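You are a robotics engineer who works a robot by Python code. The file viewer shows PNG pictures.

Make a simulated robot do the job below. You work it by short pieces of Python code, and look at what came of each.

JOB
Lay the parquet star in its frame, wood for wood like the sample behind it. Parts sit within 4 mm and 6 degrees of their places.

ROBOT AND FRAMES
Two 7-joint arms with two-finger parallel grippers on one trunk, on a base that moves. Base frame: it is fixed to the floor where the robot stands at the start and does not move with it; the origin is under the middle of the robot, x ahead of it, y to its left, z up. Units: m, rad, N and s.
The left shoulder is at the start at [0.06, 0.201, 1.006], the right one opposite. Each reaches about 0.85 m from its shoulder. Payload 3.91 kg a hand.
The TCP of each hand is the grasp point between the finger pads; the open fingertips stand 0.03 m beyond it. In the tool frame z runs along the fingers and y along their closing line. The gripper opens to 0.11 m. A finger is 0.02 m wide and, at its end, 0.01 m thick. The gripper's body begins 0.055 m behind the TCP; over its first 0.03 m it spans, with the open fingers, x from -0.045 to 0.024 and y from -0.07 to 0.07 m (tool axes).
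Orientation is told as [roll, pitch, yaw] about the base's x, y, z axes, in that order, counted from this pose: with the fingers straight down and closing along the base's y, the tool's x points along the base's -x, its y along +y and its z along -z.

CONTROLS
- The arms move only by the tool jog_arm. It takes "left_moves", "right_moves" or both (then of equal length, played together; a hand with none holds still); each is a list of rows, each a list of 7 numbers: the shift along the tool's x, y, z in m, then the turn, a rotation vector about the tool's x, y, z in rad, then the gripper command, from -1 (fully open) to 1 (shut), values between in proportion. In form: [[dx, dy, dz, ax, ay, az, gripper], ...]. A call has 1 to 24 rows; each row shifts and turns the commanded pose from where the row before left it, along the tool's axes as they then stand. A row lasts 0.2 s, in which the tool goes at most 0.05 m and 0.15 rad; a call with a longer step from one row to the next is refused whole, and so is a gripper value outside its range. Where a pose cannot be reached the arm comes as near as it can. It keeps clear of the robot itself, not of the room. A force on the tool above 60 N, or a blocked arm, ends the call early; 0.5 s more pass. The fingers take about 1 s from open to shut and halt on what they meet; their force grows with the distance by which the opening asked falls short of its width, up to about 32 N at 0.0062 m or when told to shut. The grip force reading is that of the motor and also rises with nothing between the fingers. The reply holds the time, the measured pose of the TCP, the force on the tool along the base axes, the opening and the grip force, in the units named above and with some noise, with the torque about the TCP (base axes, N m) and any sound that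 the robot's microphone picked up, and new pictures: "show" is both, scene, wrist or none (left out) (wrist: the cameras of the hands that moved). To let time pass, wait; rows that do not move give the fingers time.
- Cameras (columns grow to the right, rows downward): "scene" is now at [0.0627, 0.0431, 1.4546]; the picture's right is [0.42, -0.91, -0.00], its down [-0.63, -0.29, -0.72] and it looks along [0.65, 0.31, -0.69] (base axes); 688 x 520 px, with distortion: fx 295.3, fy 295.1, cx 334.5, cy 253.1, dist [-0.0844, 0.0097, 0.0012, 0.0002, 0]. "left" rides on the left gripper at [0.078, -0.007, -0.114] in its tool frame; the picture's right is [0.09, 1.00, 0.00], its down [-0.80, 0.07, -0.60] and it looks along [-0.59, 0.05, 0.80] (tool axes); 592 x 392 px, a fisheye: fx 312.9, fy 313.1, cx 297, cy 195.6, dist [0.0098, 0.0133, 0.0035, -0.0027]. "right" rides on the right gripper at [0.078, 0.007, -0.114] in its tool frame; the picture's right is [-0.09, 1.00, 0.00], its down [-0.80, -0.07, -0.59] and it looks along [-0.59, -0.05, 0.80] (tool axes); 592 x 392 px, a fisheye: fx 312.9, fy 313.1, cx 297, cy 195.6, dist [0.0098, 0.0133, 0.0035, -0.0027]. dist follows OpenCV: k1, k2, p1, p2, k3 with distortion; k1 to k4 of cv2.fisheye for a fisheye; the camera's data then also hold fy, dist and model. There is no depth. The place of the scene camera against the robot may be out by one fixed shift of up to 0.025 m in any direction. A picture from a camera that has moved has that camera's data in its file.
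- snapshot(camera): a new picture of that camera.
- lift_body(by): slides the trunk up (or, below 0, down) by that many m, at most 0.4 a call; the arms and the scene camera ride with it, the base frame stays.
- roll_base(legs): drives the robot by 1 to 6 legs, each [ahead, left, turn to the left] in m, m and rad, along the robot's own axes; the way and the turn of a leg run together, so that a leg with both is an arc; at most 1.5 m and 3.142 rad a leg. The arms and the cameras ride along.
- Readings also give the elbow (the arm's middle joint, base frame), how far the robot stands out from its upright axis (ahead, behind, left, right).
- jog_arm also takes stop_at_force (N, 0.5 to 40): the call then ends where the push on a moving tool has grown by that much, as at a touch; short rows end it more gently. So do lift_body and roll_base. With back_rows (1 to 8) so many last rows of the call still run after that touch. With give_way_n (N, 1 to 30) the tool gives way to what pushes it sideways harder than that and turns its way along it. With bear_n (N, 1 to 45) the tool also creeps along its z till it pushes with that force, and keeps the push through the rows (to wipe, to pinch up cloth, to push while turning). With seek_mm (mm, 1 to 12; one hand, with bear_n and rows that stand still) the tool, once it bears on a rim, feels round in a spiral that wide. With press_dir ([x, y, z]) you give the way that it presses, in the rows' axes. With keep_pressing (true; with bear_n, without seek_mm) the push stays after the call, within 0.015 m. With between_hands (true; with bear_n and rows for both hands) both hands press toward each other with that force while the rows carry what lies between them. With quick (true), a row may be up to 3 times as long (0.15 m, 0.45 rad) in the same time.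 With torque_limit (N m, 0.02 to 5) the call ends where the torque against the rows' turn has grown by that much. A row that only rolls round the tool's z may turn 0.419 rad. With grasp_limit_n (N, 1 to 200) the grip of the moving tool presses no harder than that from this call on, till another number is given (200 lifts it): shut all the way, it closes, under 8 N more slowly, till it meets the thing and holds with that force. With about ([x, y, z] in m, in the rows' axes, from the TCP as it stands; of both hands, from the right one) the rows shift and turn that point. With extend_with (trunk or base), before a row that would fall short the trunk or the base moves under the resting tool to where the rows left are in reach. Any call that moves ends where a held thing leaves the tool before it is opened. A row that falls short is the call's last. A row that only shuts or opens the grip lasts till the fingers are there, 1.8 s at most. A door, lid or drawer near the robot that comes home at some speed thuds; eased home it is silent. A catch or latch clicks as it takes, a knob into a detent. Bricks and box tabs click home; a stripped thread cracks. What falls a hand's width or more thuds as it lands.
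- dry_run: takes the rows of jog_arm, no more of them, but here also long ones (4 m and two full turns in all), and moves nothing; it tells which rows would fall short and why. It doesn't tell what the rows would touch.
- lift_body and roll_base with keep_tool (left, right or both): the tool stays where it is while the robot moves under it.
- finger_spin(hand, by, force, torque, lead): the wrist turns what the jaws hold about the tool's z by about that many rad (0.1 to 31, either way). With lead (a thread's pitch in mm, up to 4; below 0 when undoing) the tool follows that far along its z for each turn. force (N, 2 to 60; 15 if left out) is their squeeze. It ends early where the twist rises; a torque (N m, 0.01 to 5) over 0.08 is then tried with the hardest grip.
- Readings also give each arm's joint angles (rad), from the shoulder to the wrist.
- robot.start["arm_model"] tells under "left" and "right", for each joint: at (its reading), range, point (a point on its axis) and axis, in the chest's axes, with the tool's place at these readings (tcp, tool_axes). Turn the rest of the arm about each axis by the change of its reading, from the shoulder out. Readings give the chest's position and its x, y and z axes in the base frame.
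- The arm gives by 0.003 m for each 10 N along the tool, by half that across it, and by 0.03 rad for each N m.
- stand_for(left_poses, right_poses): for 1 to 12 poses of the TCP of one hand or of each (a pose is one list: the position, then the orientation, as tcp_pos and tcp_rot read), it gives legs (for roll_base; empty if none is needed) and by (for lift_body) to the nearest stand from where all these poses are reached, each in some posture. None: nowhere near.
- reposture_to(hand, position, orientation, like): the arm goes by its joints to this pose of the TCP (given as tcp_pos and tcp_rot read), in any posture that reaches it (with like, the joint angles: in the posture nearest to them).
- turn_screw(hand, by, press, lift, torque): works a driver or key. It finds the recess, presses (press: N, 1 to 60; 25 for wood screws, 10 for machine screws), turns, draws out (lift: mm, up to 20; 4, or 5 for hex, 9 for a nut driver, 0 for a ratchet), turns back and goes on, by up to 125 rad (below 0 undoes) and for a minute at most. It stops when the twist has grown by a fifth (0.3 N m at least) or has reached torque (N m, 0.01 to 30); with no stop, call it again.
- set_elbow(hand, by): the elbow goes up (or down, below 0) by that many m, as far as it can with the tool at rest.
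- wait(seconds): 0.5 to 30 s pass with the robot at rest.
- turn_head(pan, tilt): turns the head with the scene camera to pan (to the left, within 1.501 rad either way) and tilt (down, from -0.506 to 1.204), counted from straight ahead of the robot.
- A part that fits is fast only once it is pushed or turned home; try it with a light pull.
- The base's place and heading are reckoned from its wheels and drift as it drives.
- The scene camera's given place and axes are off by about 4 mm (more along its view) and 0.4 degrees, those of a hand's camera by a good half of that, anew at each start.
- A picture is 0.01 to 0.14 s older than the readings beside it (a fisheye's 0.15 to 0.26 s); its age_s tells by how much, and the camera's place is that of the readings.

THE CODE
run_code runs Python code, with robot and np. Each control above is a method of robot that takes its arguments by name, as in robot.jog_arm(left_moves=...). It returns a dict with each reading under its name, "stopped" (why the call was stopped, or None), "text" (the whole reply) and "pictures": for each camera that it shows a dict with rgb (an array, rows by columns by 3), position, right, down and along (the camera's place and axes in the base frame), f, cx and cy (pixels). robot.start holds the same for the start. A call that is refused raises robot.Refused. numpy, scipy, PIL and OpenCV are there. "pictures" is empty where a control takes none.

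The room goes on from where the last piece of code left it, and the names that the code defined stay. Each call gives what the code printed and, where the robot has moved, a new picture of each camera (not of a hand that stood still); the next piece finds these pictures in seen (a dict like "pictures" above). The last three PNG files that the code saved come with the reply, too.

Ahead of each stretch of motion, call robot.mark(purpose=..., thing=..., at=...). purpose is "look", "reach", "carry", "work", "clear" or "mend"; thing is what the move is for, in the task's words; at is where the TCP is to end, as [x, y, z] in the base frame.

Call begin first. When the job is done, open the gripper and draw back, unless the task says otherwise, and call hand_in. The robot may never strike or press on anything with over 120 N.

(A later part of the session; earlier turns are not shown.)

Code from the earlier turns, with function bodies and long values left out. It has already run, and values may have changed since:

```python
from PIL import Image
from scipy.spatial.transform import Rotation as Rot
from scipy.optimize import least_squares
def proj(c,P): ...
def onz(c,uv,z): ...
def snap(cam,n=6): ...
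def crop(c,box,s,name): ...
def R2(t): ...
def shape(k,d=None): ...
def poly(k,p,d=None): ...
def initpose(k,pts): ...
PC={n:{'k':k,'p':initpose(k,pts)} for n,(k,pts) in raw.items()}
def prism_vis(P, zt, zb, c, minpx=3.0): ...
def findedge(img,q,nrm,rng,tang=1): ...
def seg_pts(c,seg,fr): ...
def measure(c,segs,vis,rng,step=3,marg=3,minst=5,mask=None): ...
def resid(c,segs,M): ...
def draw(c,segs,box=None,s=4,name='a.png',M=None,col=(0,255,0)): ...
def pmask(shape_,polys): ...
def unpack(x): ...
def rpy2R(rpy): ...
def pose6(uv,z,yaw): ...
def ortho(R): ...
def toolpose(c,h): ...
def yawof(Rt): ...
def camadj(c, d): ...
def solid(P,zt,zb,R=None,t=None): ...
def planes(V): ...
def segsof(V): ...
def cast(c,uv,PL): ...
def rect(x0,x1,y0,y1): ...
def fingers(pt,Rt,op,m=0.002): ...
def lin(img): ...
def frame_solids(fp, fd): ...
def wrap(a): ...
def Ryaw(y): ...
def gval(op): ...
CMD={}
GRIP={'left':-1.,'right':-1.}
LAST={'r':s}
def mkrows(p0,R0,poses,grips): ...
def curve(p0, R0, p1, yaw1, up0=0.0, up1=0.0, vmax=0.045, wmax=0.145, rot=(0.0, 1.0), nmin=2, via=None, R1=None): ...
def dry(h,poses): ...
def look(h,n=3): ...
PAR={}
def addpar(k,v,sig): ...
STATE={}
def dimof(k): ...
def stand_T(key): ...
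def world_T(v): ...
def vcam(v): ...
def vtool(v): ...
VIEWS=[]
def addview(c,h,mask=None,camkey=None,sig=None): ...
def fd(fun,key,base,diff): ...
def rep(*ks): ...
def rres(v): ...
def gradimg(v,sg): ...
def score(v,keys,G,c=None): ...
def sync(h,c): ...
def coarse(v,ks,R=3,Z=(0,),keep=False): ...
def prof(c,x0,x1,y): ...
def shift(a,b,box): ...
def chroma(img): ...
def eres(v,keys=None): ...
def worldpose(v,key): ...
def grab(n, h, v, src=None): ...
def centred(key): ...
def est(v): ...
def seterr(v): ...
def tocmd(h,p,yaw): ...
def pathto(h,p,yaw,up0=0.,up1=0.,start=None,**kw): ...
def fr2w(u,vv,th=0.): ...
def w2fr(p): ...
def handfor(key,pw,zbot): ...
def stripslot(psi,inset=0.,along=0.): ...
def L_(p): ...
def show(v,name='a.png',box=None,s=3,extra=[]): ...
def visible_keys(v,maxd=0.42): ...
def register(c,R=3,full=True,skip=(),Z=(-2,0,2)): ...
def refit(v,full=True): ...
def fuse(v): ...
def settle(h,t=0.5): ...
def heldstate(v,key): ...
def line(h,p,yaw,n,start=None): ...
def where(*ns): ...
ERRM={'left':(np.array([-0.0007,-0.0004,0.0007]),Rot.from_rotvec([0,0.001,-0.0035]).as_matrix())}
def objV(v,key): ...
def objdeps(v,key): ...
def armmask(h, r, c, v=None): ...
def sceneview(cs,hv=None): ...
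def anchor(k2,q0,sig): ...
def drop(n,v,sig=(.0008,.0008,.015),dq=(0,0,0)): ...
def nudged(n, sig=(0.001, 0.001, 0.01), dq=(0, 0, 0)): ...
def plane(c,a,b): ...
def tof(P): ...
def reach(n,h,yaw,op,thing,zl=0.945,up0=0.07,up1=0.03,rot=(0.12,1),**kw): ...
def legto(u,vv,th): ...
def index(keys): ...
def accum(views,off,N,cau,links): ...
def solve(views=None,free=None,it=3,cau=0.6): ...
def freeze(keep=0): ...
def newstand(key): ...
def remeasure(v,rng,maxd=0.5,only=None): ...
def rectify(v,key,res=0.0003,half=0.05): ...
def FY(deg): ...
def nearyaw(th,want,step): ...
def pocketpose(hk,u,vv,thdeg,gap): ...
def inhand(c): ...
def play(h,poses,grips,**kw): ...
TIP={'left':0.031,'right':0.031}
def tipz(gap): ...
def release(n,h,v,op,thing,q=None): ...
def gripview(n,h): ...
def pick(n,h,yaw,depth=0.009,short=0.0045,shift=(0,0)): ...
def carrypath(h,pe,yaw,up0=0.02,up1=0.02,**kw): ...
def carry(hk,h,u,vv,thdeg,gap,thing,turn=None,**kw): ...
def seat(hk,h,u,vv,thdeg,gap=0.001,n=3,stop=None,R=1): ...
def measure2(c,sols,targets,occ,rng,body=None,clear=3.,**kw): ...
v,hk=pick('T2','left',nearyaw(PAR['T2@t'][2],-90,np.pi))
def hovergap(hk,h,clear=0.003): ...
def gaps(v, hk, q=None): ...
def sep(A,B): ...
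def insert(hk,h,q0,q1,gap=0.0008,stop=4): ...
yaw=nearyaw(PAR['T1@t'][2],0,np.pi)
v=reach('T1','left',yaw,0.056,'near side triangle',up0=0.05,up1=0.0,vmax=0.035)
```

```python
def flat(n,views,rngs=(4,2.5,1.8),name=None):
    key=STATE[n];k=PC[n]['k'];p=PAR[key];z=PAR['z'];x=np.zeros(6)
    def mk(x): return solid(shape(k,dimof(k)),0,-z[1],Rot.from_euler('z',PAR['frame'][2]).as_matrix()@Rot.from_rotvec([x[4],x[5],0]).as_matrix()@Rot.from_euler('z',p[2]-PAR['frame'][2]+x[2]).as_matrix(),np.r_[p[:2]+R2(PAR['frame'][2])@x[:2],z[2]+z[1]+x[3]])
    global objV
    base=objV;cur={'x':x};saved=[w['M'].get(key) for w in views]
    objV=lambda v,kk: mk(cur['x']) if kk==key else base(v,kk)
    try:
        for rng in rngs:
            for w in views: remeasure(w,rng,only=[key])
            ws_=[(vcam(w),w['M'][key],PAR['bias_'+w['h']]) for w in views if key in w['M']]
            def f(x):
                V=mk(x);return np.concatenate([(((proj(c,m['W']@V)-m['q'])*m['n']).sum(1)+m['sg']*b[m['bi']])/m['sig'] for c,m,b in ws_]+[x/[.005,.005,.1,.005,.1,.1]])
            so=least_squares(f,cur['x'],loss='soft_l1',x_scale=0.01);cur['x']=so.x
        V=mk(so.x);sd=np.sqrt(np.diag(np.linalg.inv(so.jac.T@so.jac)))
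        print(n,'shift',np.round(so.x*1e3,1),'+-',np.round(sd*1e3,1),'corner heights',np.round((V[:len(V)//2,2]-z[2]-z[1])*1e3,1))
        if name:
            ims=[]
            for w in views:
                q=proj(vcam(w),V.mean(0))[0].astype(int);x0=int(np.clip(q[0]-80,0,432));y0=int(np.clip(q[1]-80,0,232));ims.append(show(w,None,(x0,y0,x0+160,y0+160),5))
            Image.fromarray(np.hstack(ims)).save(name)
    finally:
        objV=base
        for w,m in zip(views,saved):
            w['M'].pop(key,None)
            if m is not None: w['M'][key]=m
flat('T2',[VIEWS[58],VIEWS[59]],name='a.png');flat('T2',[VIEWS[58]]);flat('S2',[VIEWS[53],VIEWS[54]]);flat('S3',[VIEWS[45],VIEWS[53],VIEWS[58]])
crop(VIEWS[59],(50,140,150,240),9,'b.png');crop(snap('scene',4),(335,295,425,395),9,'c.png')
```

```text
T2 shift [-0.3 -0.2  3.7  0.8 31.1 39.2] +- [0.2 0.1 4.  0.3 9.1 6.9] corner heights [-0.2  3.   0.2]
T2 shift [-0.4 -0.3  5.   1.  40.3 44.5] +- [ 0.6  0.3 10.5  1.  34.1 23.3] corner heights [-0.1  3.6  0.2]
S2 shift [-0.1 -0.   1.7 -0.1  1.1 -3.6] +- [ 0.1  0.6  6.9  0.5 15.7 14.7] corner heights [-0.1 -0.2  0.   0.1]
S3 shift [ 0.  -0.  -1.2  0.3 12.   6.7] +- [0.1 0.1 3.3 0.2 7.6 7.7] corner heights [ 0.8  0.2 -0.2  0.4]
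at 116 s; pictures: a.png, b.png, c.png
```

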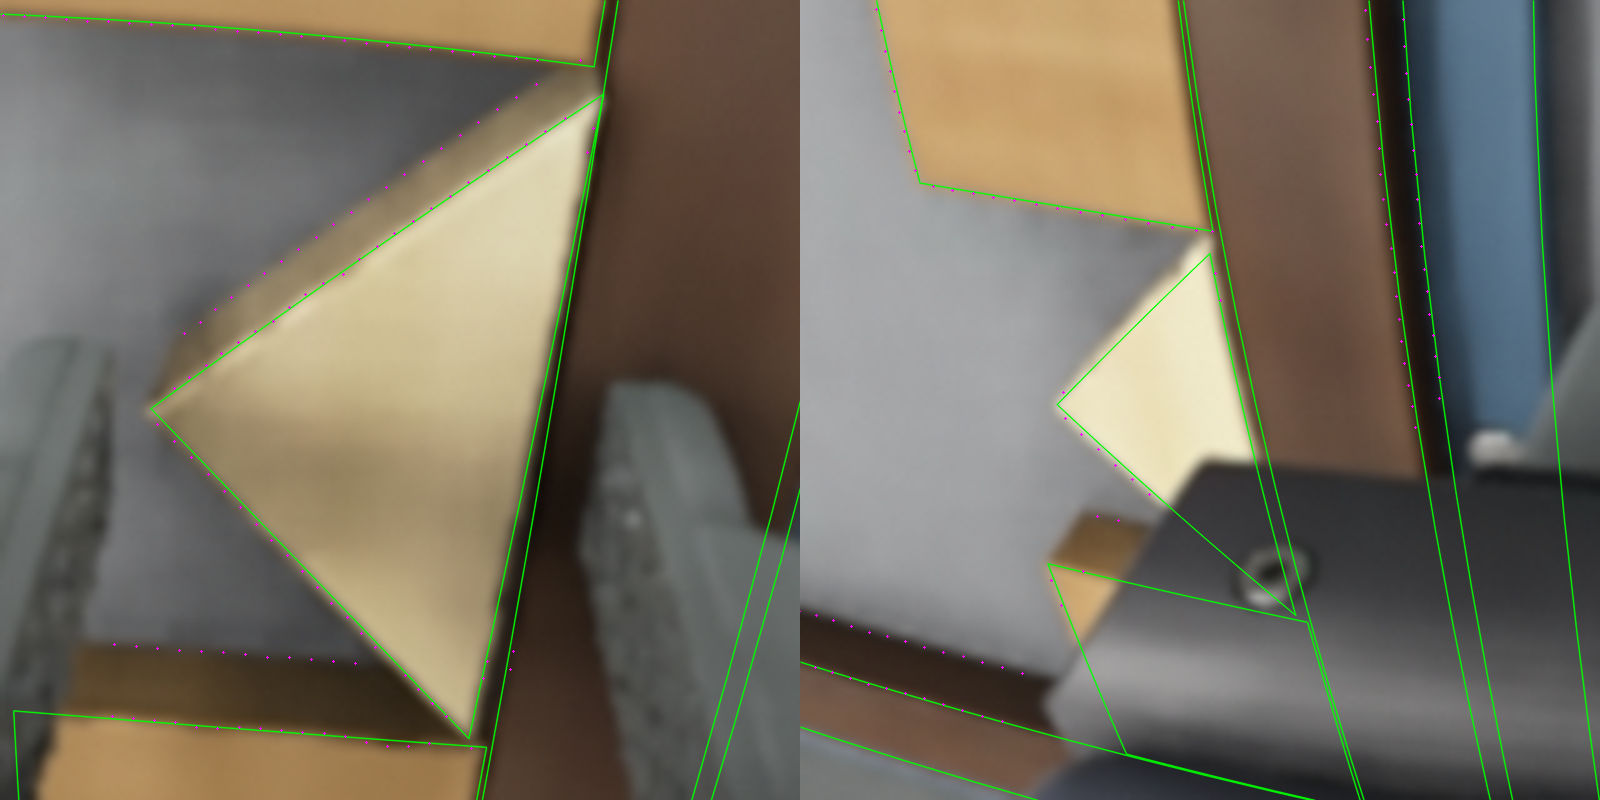

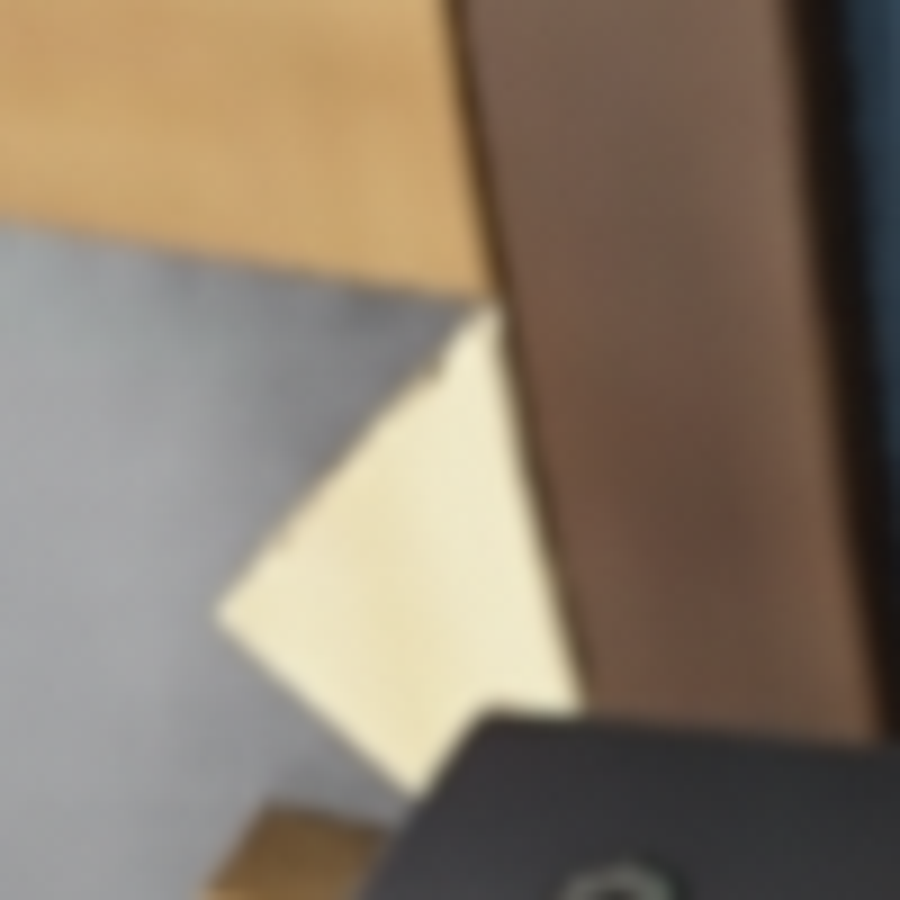

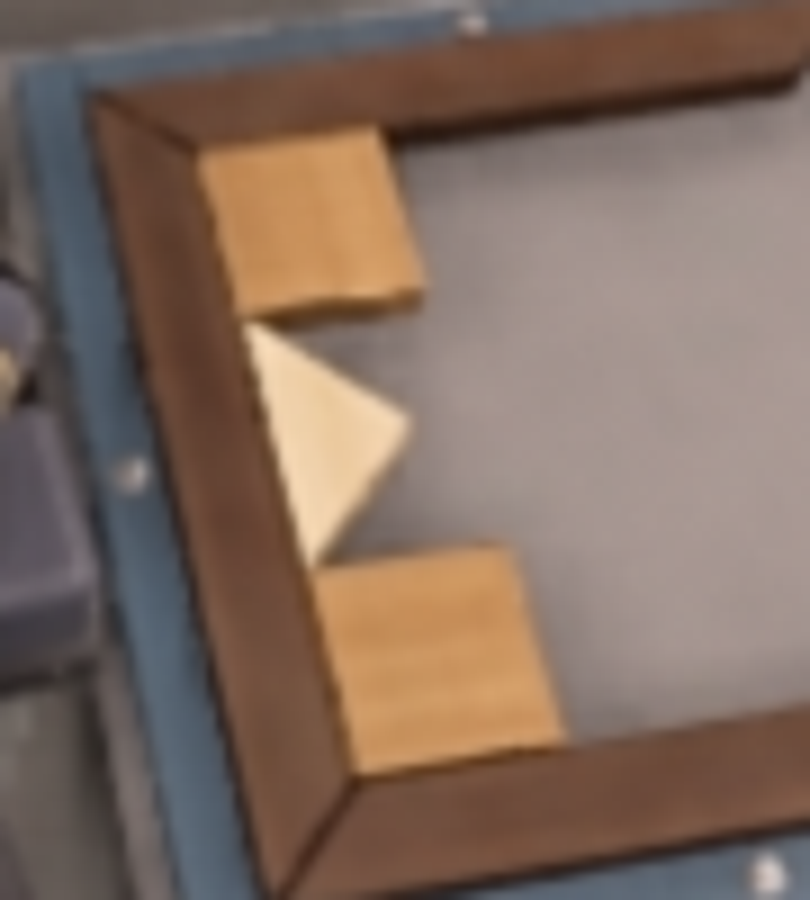

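```python
nudged('T2',(.0015,.001,.03),(-0.0007,0.0003,0.02));v['objs']=[STATE['T2'] if k=='T2@f' else k for k in v['objs']];remeasure(v,2.5);solve(it=2);where('T2');seterr(v)
def release(n,h,v,op,thing,q=None):
    k2=drop(n,v,(.002,.002,.04))
    if q is not None: PAR[k2][:]=fr2w(q[0],q[1],np.radians(q[2]))
    robot.mark(purpose='clear',thing=thing,at=L_(CMD[h][0]+[0,0,0.03]))
    r=play(h,[CMD[h]]*3,gval(op));c=look(h)
    v=addview(c,h);fuse(v);v['skip']={k2};coarse(v,visible_keys(v),1,(-1,0,1))
    for rng in (2.5,2): remeasure(v,rng);solve([v],[v['id']],cau=1,it=2)
    v['skip']=set()
    for rng in (4,3): remeasure(v,rng,only=[k2]);solve([v],[k2],cau=1.5,it=2)
    remeasure(v,2);refit(v);seterr(v);rres(v);where(n);return v
v,hk=pick('T1','left',nearyaw(PAR['T1@t'][2],0,np.pi),0.0085)
assert 0.037<v['op']<0.042
v=carry(hk,'left',-0.0755,-0.003,270,0.002,'near side triangle',up0=0.015,up1=0.015);print(gaps(v,hk));show(v,'b.png');
```

```text
T2@ff [ 0.92 78.24] 179.21 +- [0.41 0.42 1.47]
left t 117.4 pose [0.2624 0.3674 0.8991] [0.0027 0.0019 0.5004] | -cmd mm [-2.26  3.63  0.88] [-4.   5.3  0.2] | read-pose [ 0.1 -2.1  0.8] op 0.0395 F [0.5, -0.1, 1.4] grip 21.4
true-cmd [-1.81  2.57  1.45] [-3.4  6.3 -0.6]
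v60 {'rim1': (54, 0.43), 'rim2': (13, 0.03), 'S1@t': (26, 0.1), 'B1@fff': (33, 0.74), 'xT@t': (102, 0.11), 'T1@h': (72, 0.14), 'B2@f': (22, 0.27), 'T2@ff': (6, 0.05), 'B3@f': (35, 0.23), 'S2@f': (5, 0.15), 'S3@f': (16, 0.05)}
T1@h x,y mm [-0.61 -0.11] deg -0.02 depth 7.89 tilt [-2.7 -1.9]
20 every row is in reach
left t 122.1 pose [0.3671 0.1575 0.923 ] [ 0.002   0.0027 -1.1578] | -cmd mm [-1.74  1.75  2.74] [-3.2  0.4  3.4] | read-pose [ 0.1 -1.5 -0.6] op 0.0395 F [-0.7, -0.5, -0.1] grip 21.6
[0.15, -0.27, 0.16] [-0.01, 0.01, -0.01] [-0.311, 0.934, 0.183, 1.775, -0.73, 0.74, 0.082]
v61 coarse [1. 1. 0.] corr [ 0.6 -0.8  0.3  0.7  1.1 -0.5] true-cmd [-1.18  0.93  3.07] [-2.6  1.5  2.9]
v61 {'rim0': (34, 0.23), 'rim2': (44, 0.27), 'T1@h': (63, 0.34), 'B2@f': (32, 0.14), 'T2@ff': (44, 0.18), 'B3@f': (110, 0.15), 'S2@f': (53, 0.17), 'S3@f': (44, 0.15), 'scr2': (12, 0.25)}
held in frame: u,v mm [-76.59  -3.47] deg -89.77 bottom over floor 11.82 tilt mrad [ 0.9 -1.3]
tips over tops 3.94
{'B2': 3.16, 'S3': 5.64}
at 122 s; pictures: scene, left, b.png
```

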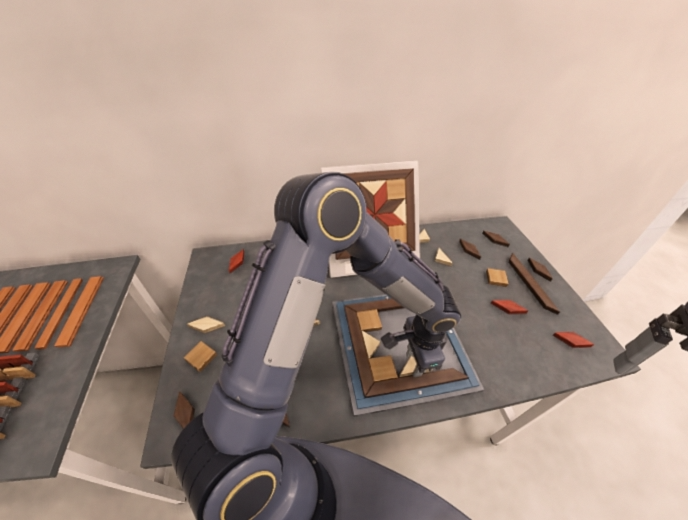

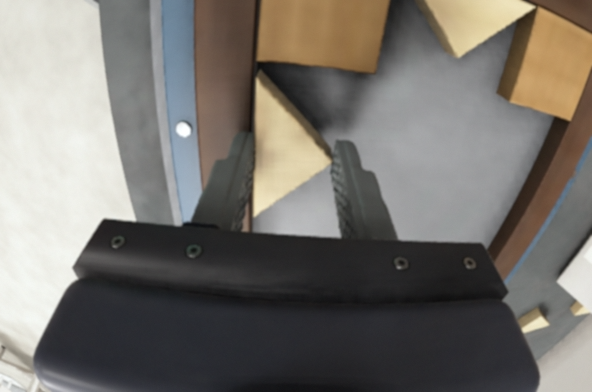

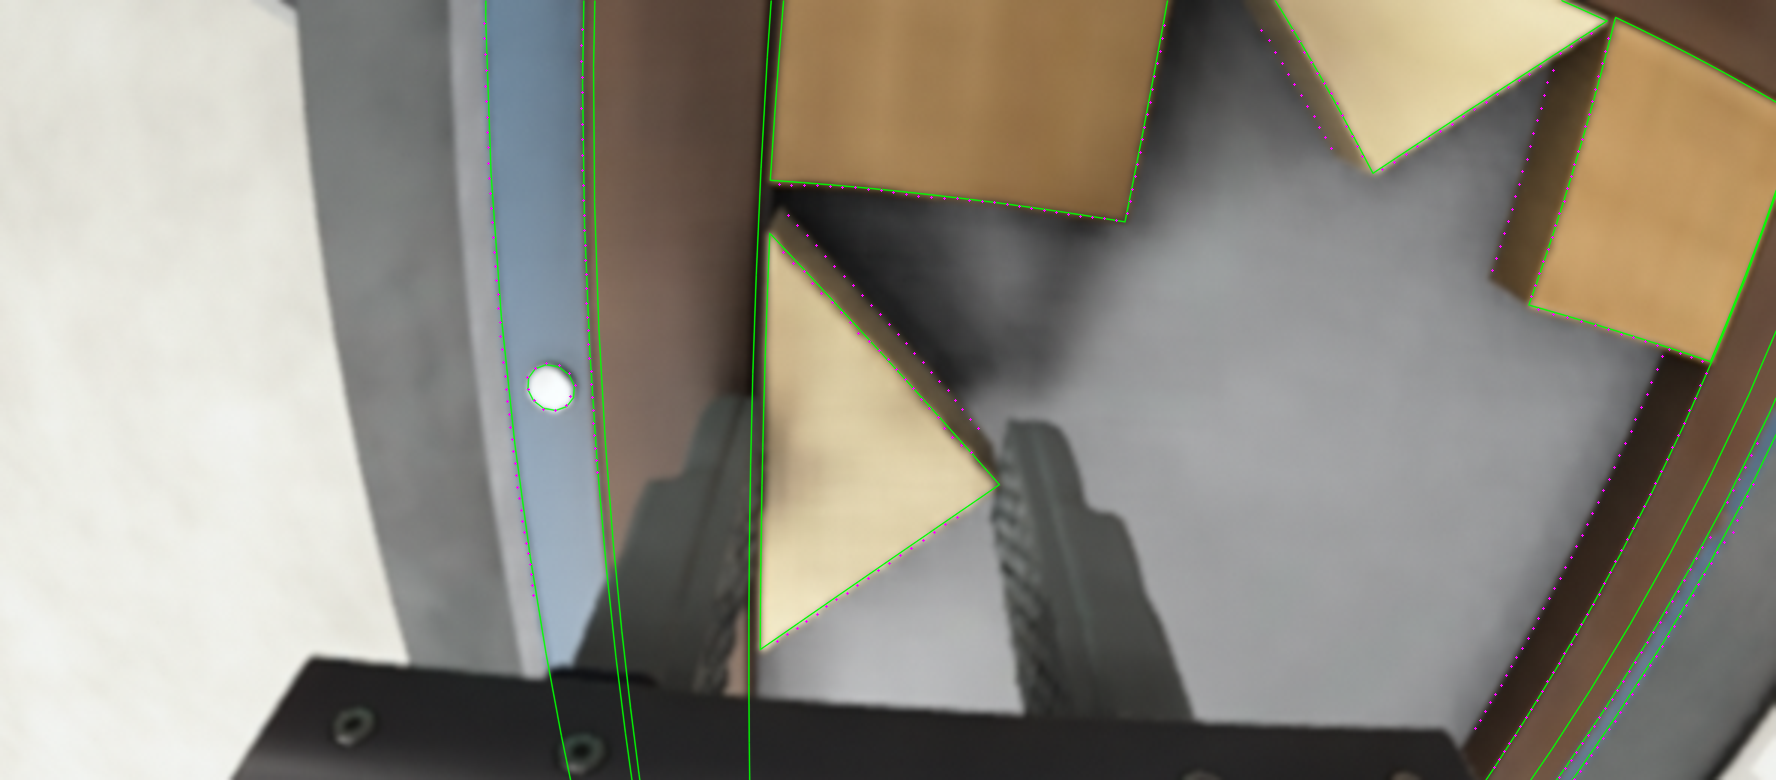

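```python
where('T2','S2','S3','B1','B2','B3')
v=seat(hk,'left',-0.0793,0.0,270,0.0008);print(gaps(v,hk));show(v,'a.png');
```

```text
T2@ff [ 0.59 78.19] 179.84 +- [0.21 0.2  0.36]
S2@f [70.96 70.65] 89.78 +- [0.18 0.19 0.18]
S3@f [-69.38  70.45] 89.3 +- [0.17 0.17 0.11]
B1@fff [  1.01 114.61] -179.95 +- [0.24 0.17 0.05]
B2@f [-114.53   -0.93] -90.08 +- [0.18 0.2  0.05]
B3@f [114.52  -0.45] 89.98 +- [0.21 0.29 0.05]
left t 123.6 pose [0.3634 0.159  0.9198] [-4.0000e-04 -6.6000e-03 -1.1676e+00] | -cmd mm [-1.59  1.01  2.68] [-9.3 -1.5 -2.4] | read-pose [0.3 0.8 0.3] op 0.0395 F [-0.7, 1.1, -0.3] grip 21.9
F u,v,z [0. 0.] -0.03 [0.02, -0.01, -0.02]
v62 coarse [0. 0. 0.] corr [0.4 0.2 0.5 1.4 1.7 0.3] true-cmd [-1.22  1.24  3.23] [-7.9  0.3 -2.1]
v62 {'rim0': (21, 0.28), 'rim2': (41, 0.27), 'T1@h': (71, 0.28), 'B2@f': (30, 0.08), 'T2@ff': (52, 0.1), 'B3@f': (97, 0.19), 'S2@f': (53, 0.19), 'S3@f': (45, 0.16), 'scr2': (12, 0.3)}
held in frame: u,v mm [-79.25   0.08] deg -90.24 bottom over floor 8.85 tilt mrad [3.6 6.8]
tips over tops 0.99
{'B2': 0.6, 'S3': 1.94}
at 124 s; pictures: scene, left, a.png
```

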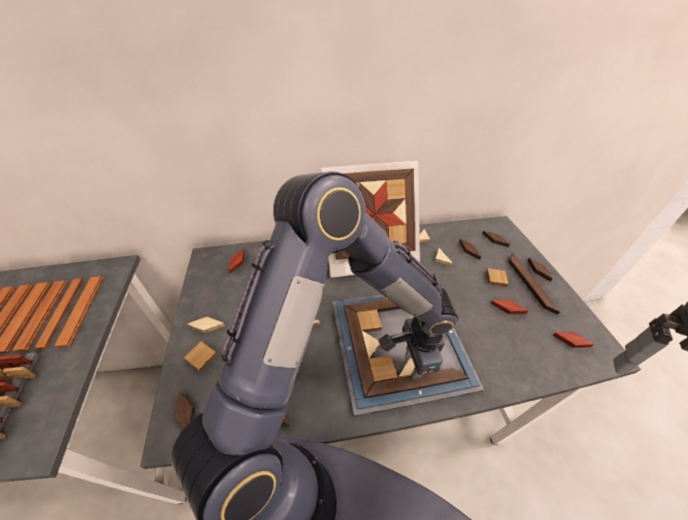

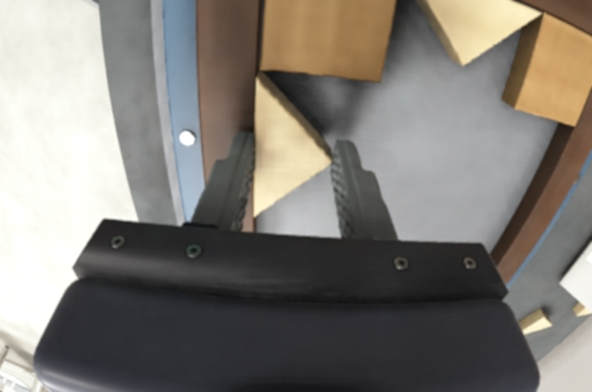

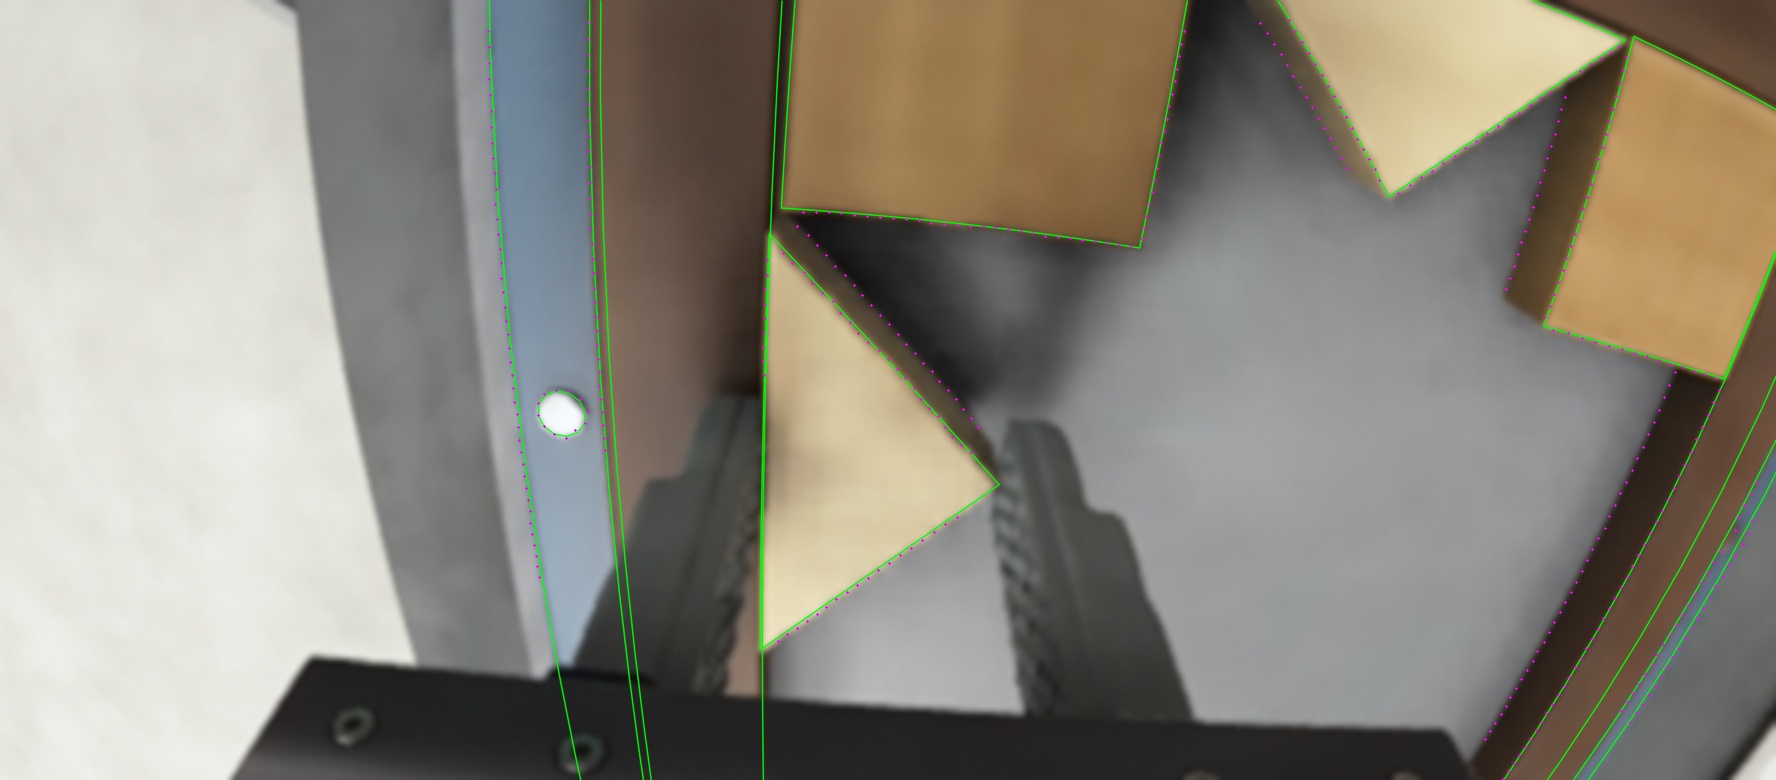

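```python
v=release('T1','left',v,0.050,'near side triangle');show(v,'a.png');freeze(2)
ERRM['left']=(np.array([-0.0012,0.0016,0.002]),Rot.from_rotvec([-0.005,0.002,0.0]).as_matrix())
yaw=nearyaw(PAR['S1@t'][2],-41,np.pi/2)
v=reach('S1','left',yaw,0.076,'near right corner square',up0=0.06,up1=0.01,via=[[*fr2w(0.05,0.3)[:2],0.97]]);where('S1')
v,hk=pick('S1','left',nearyaw(PAR['S1@t'][2],-41,np.pi/2));show(v,'b.png');
```

```text
left t 124.6 pose [0.3635 0.1591 0.9195] [-1.1000e-03 -5.4000e-03 -1.1676e+00] | -cmd mm [-1.51  1.1   2.38] [-8.5 -0.3 -2.3] | read-pose [0.3 0.8 0.3] op 0.0504 F [0.3, -0.6, 0.2] grip 0.0
v63 {'rim0': (19, 0.21), 'rim2': (35, 0.26), 'T1@f': (62, 0.34), 'B2@f': (29, 0.08), 'T2@ff': (52, 0.1), 'B3@f': (94, 0.15), 'S2@f': (53, 0.15), 'S3@f': (46, 0.2), 'scr2': (12, 0.38)}
T1@f [-78.63   0.63] -88.58 +- [0.23 0.23 0.3 ]
14 every row is in reach
left t 128.4 pose [0.2645 0.6891 0.9424] [ 0.0017  0.0061 -0.3134] | -cmd mm [-2.53  3.81 -0.92] [-2.   6.7  0. ] | read-pose [-0.2  0.2 -0.1] op 0.0765 F [0.0, -0.5, -0.1] grip 0.0
[0.969, 0.312, -0.101, 1.998, -0.278, 0.543, -0.967]
v64 coarse [ 1. -1.  0.] corr [ 0.6 -0.7 -0.1 -1.8 -0.7 -0.6] true-cmd [-1.94  3.08 -0.98] [-3.8  5.9 -0.6]
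v64 {'rim1': (27, 0.24), 'xD1@t': (26, 0.2), 'S1@t': (100, 0.12), 'B1@fff': (13, 0.19), 'R1@t': (30, 0.18), 'xT@t': (20, 0.25)}
S1@t [ 39.82 523.29] 138.73 +- [0.29 0.27 0.12]
left t 130.1 pose [0.2657 0.6891 0.8989] [-0.0042 -0.0047 -0.3145] | -cmd mm [-1.83  5.12 -0.62] [-9.7  2.1 -1.9] | read-pose [ 1.  -0.8 -0. ] op 0.0569 F [0.2, -1.1, 0.6] grip 18.7
true-cmd [-1.3   4.43 -0.81] [-9.6  2.3 -1.8]
v65 {'rim1': (19, 0.32), 'xD1@t': (4, 0.18), 'S1@h': (90, 0.16), 'B1@fff': (9, 0.18), 'R1@t': (36, 0.14)}
S1@h x,y mm [-0.44 -0.09] deg -180.0 depth 8.83 tilt [4.1 4.6]
at 130 s; pictures: scene, left, a.png, b.png
```

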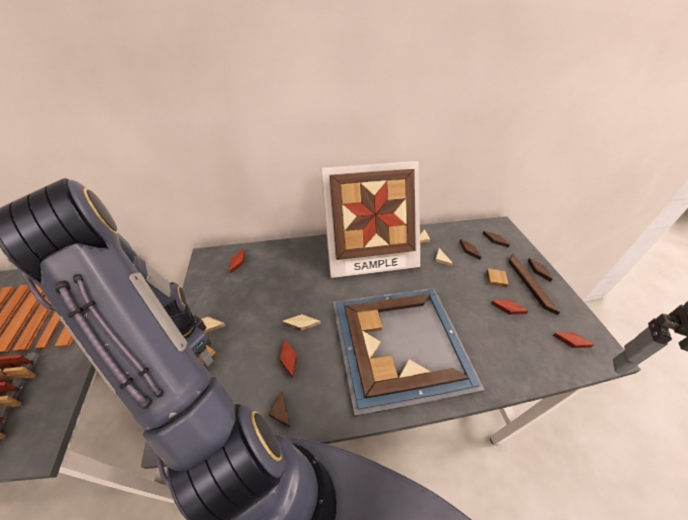

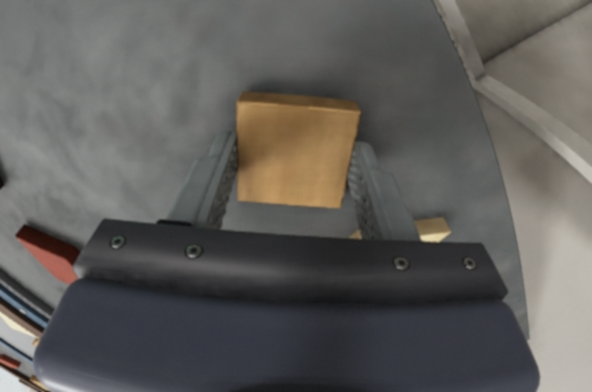

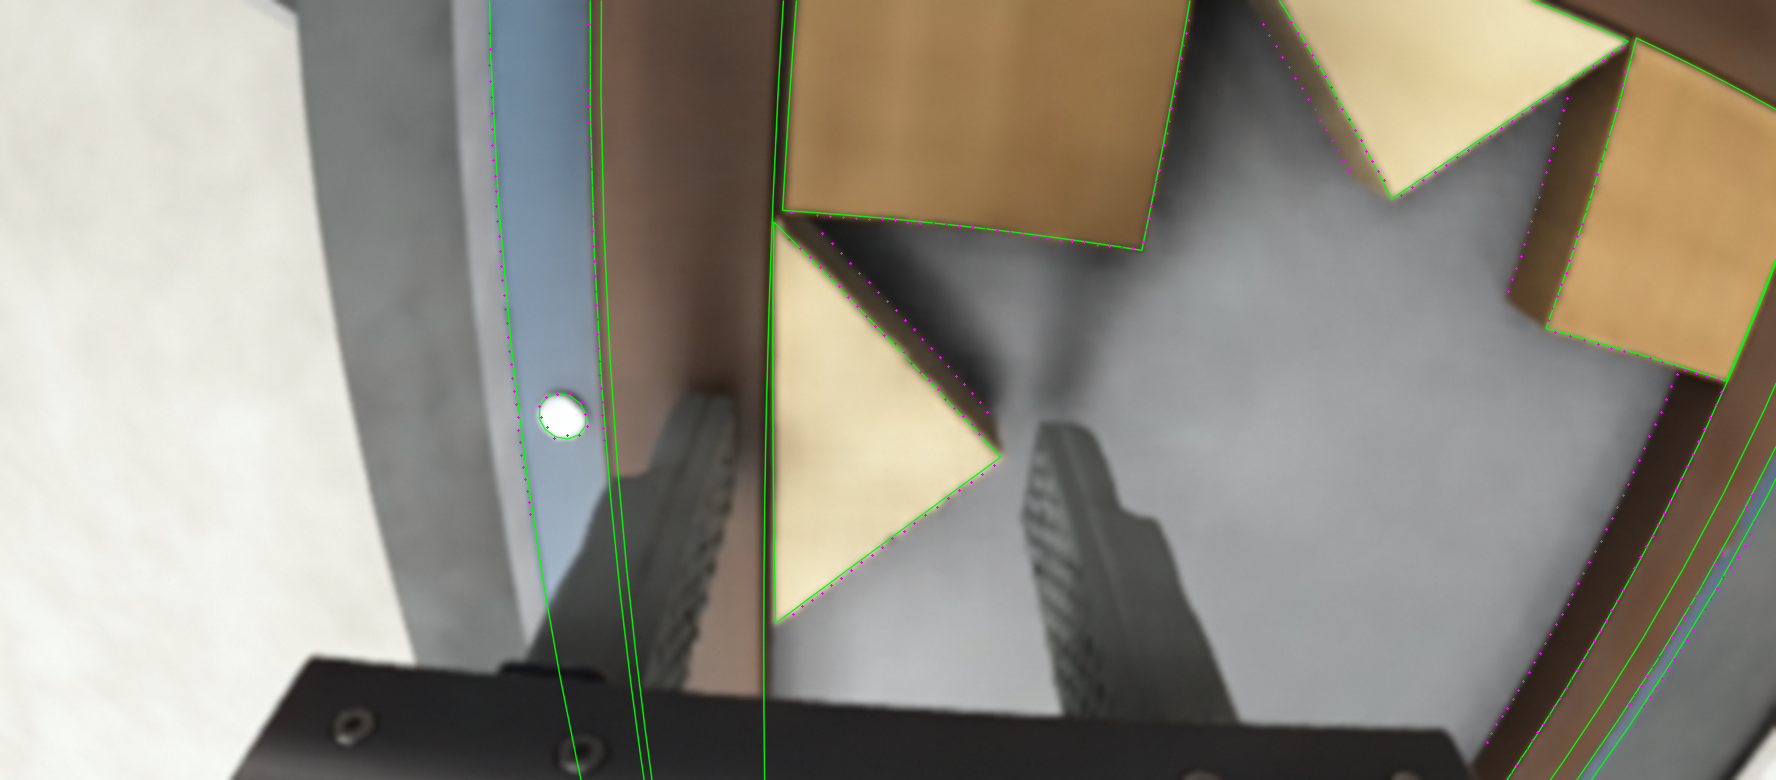

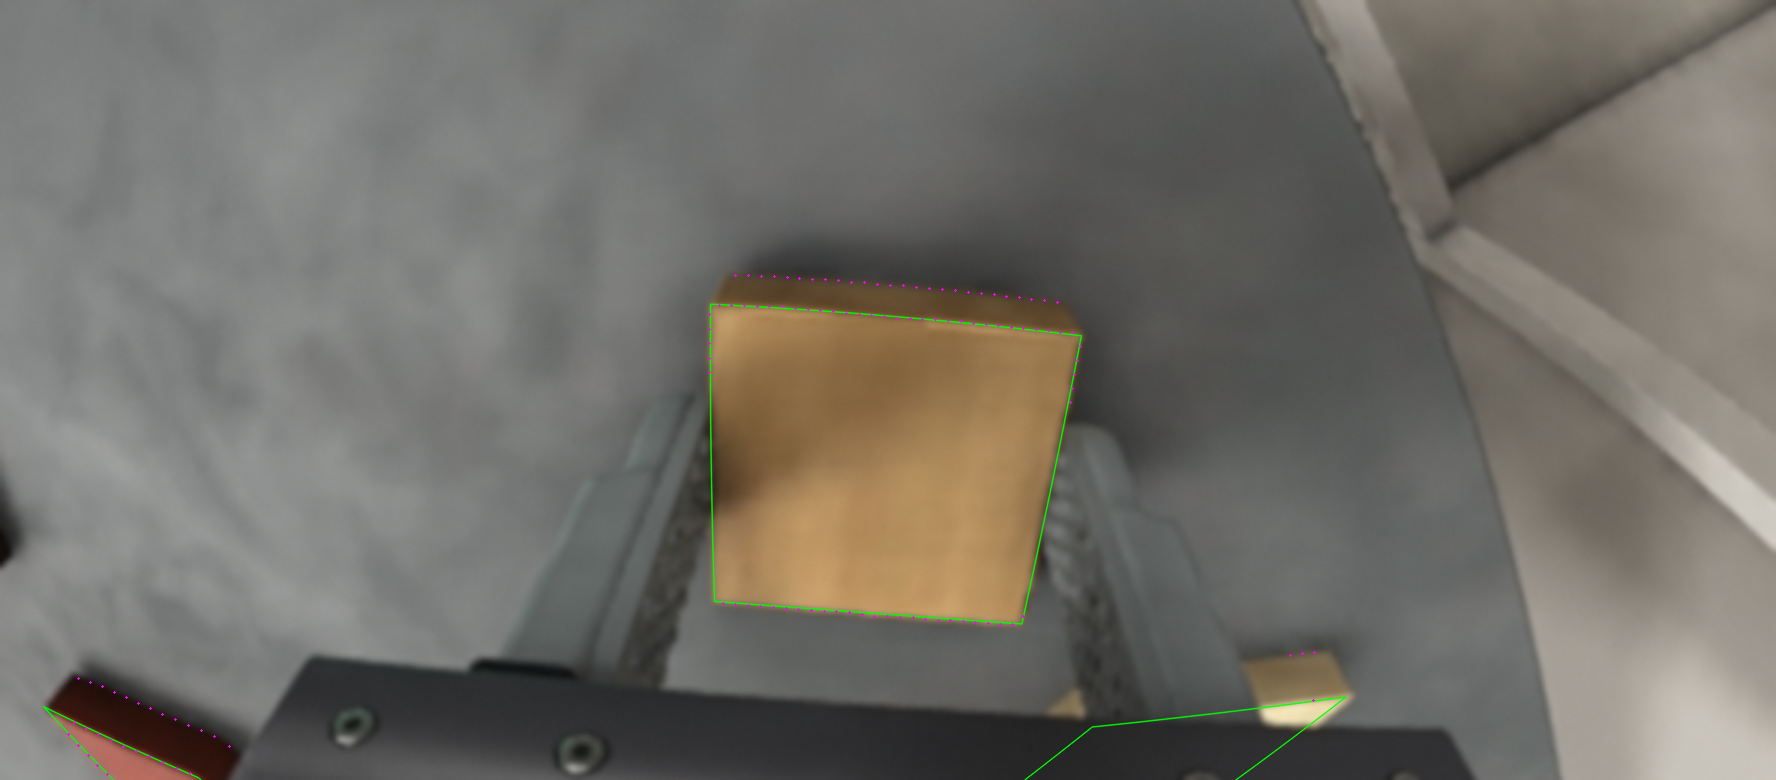

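```python
ERRM['left']=(np.array([-0.0012,0.0008,0.0028]),Rot.from_rotvec([-0.005,0.002,0.0]).as_matrix())
dep=TIP['left']+PAR[hk][3]
v=carry(hk,'left',-0.066,-0.073,180,0.004-dep,'near right corner square',up0=0.025,up1=0.03,vmax=0.04);print(gaps(v,hk));show(v,'b.png');
```

```text
23 every row is in reach
left t 135.6 pose [0.4041 0.1002 0.9139] [-0.0006  0.0017  0.4113] | -cmd mm [-1.99  3.08  2.18] [-6.7  2.7  4.2] | read-pose [ 1.1 -1.9  0.5] op 0.0569 F [0.4, -1.0, -0.2] grip 18.7
[-0.35, -0.13, -0.76] [0.02, 0.01, 0.0] [-0.557, 1.08, -0.101, 1.501, -0.316, 0.759, 1.351]
v66 coarse [0. 0. 0.] corr [ 1.  -1.3  0.4  1.1  0.  -1.6] true-cmd [-0.95  1.8   2.61] [-5.6  2.7  2.6]
v66 {'rim1': (19, 0.13), 'rim2': (45, 0.15), 'rim3': (42, 0.21), 'xD2@t': (22, 0.16), 'S1@h': (90, 0.15), 'B1@fff': (20, 0.08), 'T1@f': (44, 0.15), 'B2@f': (47, 0.49), 'T2@ff': (19, 0.09), 'S4@t': (25, 0.16), 'R3@t': (28, 0.07), 'S3@f': (44, 0.22), 'scr2': (12, 0.31)}
held in frame: u,v mm [-65.35 -72.1 ] deg -179.86 bottom over floor 3.67 tilt mrad [ 5.5 -3.4]
tips over tops -5.02
{'T1': 5.02}
at 136 s; pictures: scene, left, b.png
```

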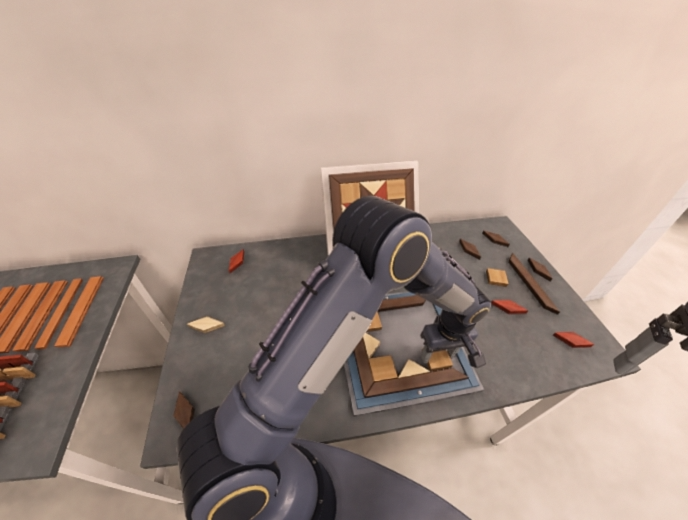

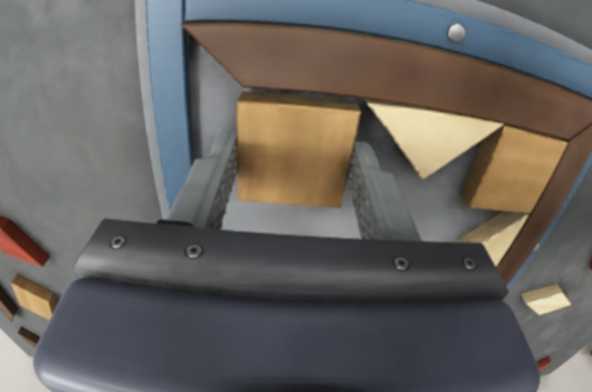

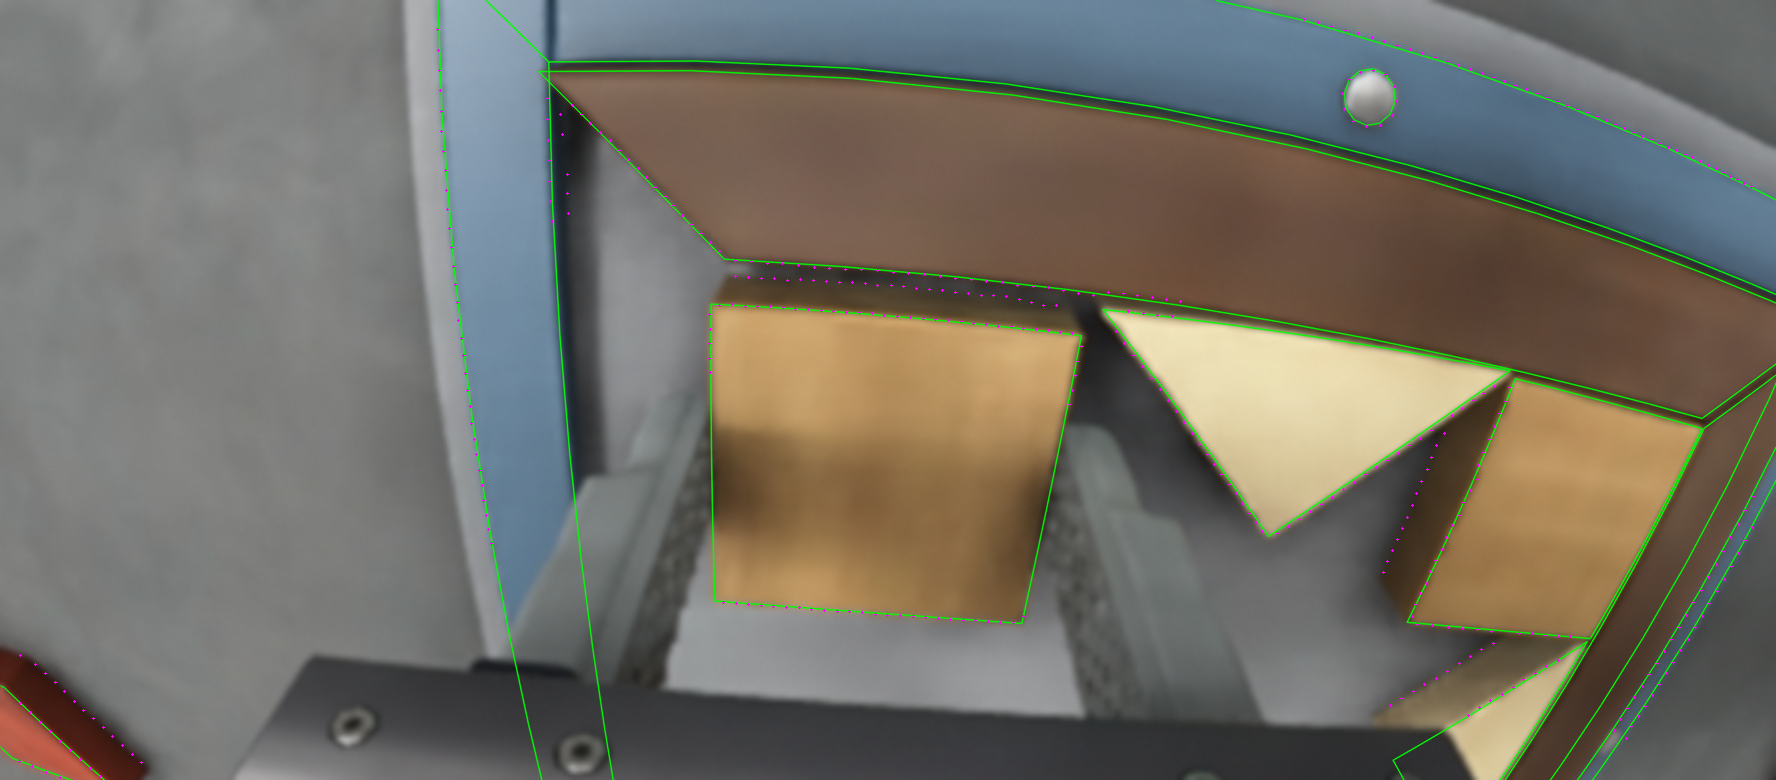

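```python
pe,yaw=pocketpose(hk,-0.0711,-0.0709,180,0.0003-dep)
path=line('left',pe,yaw,3)
r=play('left',path+[path[-1]]*2,GRIP['left']);print(r['left_mean force'],r['left_wrist_torque'])
def release(n,h,v,op,thing,q=None):
    dq=np.zeros(3)
    if q is not None:
        cw,R=worldpose(v,STATE[n]);dq=np.array([q[0],q[1],np.radians(q[2])])-w2fr([cw[0],cw[1],np.arctan2(R[1,0],R[0,0])]);dq[2]=wrap(dq[2])
    k2=drop(n,v,(.002,.002,.04),dq)
    robot.mark(purpose='clear',thing=thing,at=L_(CMD[h][0]+[0,0,0.03]))
    r=play(h,[CMD[h]]*3,gval(op));c=look(h)
    v=addview(c,h);fuse(v);v['skip']={k2};coarse(v,visible_keys(v),1,(-1,0,1))
    for rng in (2.5,2): remeasure(v,rng);solve([v],[v['id']],cau=1,it=2)
    v['skip']=set()
    for rng in (4,3): remeasure(v,rng,only=[k2]);solve([v],[k2],cau=1.5,it=2)
    remeasure(v,2);refit(v);seterr(v);rres(v);where(n);return v
v=release('S1','left',v,0.065,'near right corner square',(-0.0711,-0.0709,180));where('T1','R2');show(v,'a.png');freeze(2)
# reach test for the far red diamond, with the hand leaning about its closing line
def tilted(h,p,yaw,tilt):
    pc,Rc=tocmd(h,p,yaw);return pc,Rc@Rot.from_rotvec([0,-tilt,0]).as_matrix()
p=PAR['R2@t'];yaw=nearyaw(p[2]+np.pi/8,0,np.pi)
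for t in (0,5,8,10,12,15):
    q=tilted('left',[p[0],p[1],0.899],yaw,np.radians(t));print(t,np.round(q[1][:,2],2),robot.dry_run(left_moves=mkrows(*CMD['left'],[(CMD['left'][0]+[0,0,0.06],CMD['left'][1]),q],[0,0]))['text'][:200])
```

```text
[0.82, 0.89, 0.09] [-0.02, -0.02, 0.02]
left t 137.6 pose [0.399  0.0977 0.912 ] [ 0.0024 -0.0005  0.405 ] | -cmd mm [-1.4   1.84  3.78] [-3.6  2.5  0.2] | read-pose [ 0.4 -0.1 -0.4] op 0.0645 F [0.4, 0.6, 0.0] grip 0.0
v67 {'rim1': (15, 0.07), 'rim2': (114, 0.19), 'rim3': (48, 0.34), 'xD2@t': (22, 0.13), 'S1@f': (45, 0.17), 'B1@fff': (16, 0.03), 'T1@f': (32, 0.16), 'B2@f': (72, 0.33), 'T2@ff': (14, 0.11), 'S4@t': (21, 0.17), 'R3@t': (27, 0.09), 'S3@f': (42, 0.24), 'scr2': (12, 0.46)}
S1@f [-70.88 -71.05] -179.91 +- [0.22 0.2  0.19]
T1@f [-78.54   0.69] -88.51 +- [0.18 0.18 0.15]
R2@t [379.74 453.34] 156.52 +- [0.4  0.33 0.28]
0 [ 0.  0. -1.] left hand would fall short: row 2 (row 2: joint 4 at its end (1 is at the shoulder); short by 0.01 m and 0.0 rad; no clear posture reaches the last pose from here; it does with the base 0.1 m ahead an
5 [ 0.08  0.04 -1.  ] every row is in reach
8 [ 0.13  0.06 -0.99] every row is in reach
10 [ 0.16  0.07 -0.98] every row is in reach
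12 [ 0.19  0.08 -0.98] every row is in reach
15 [ 0.24  0.1  -0.96] every row is in reach
at 138 s; pictures: scene, left, a.png
```

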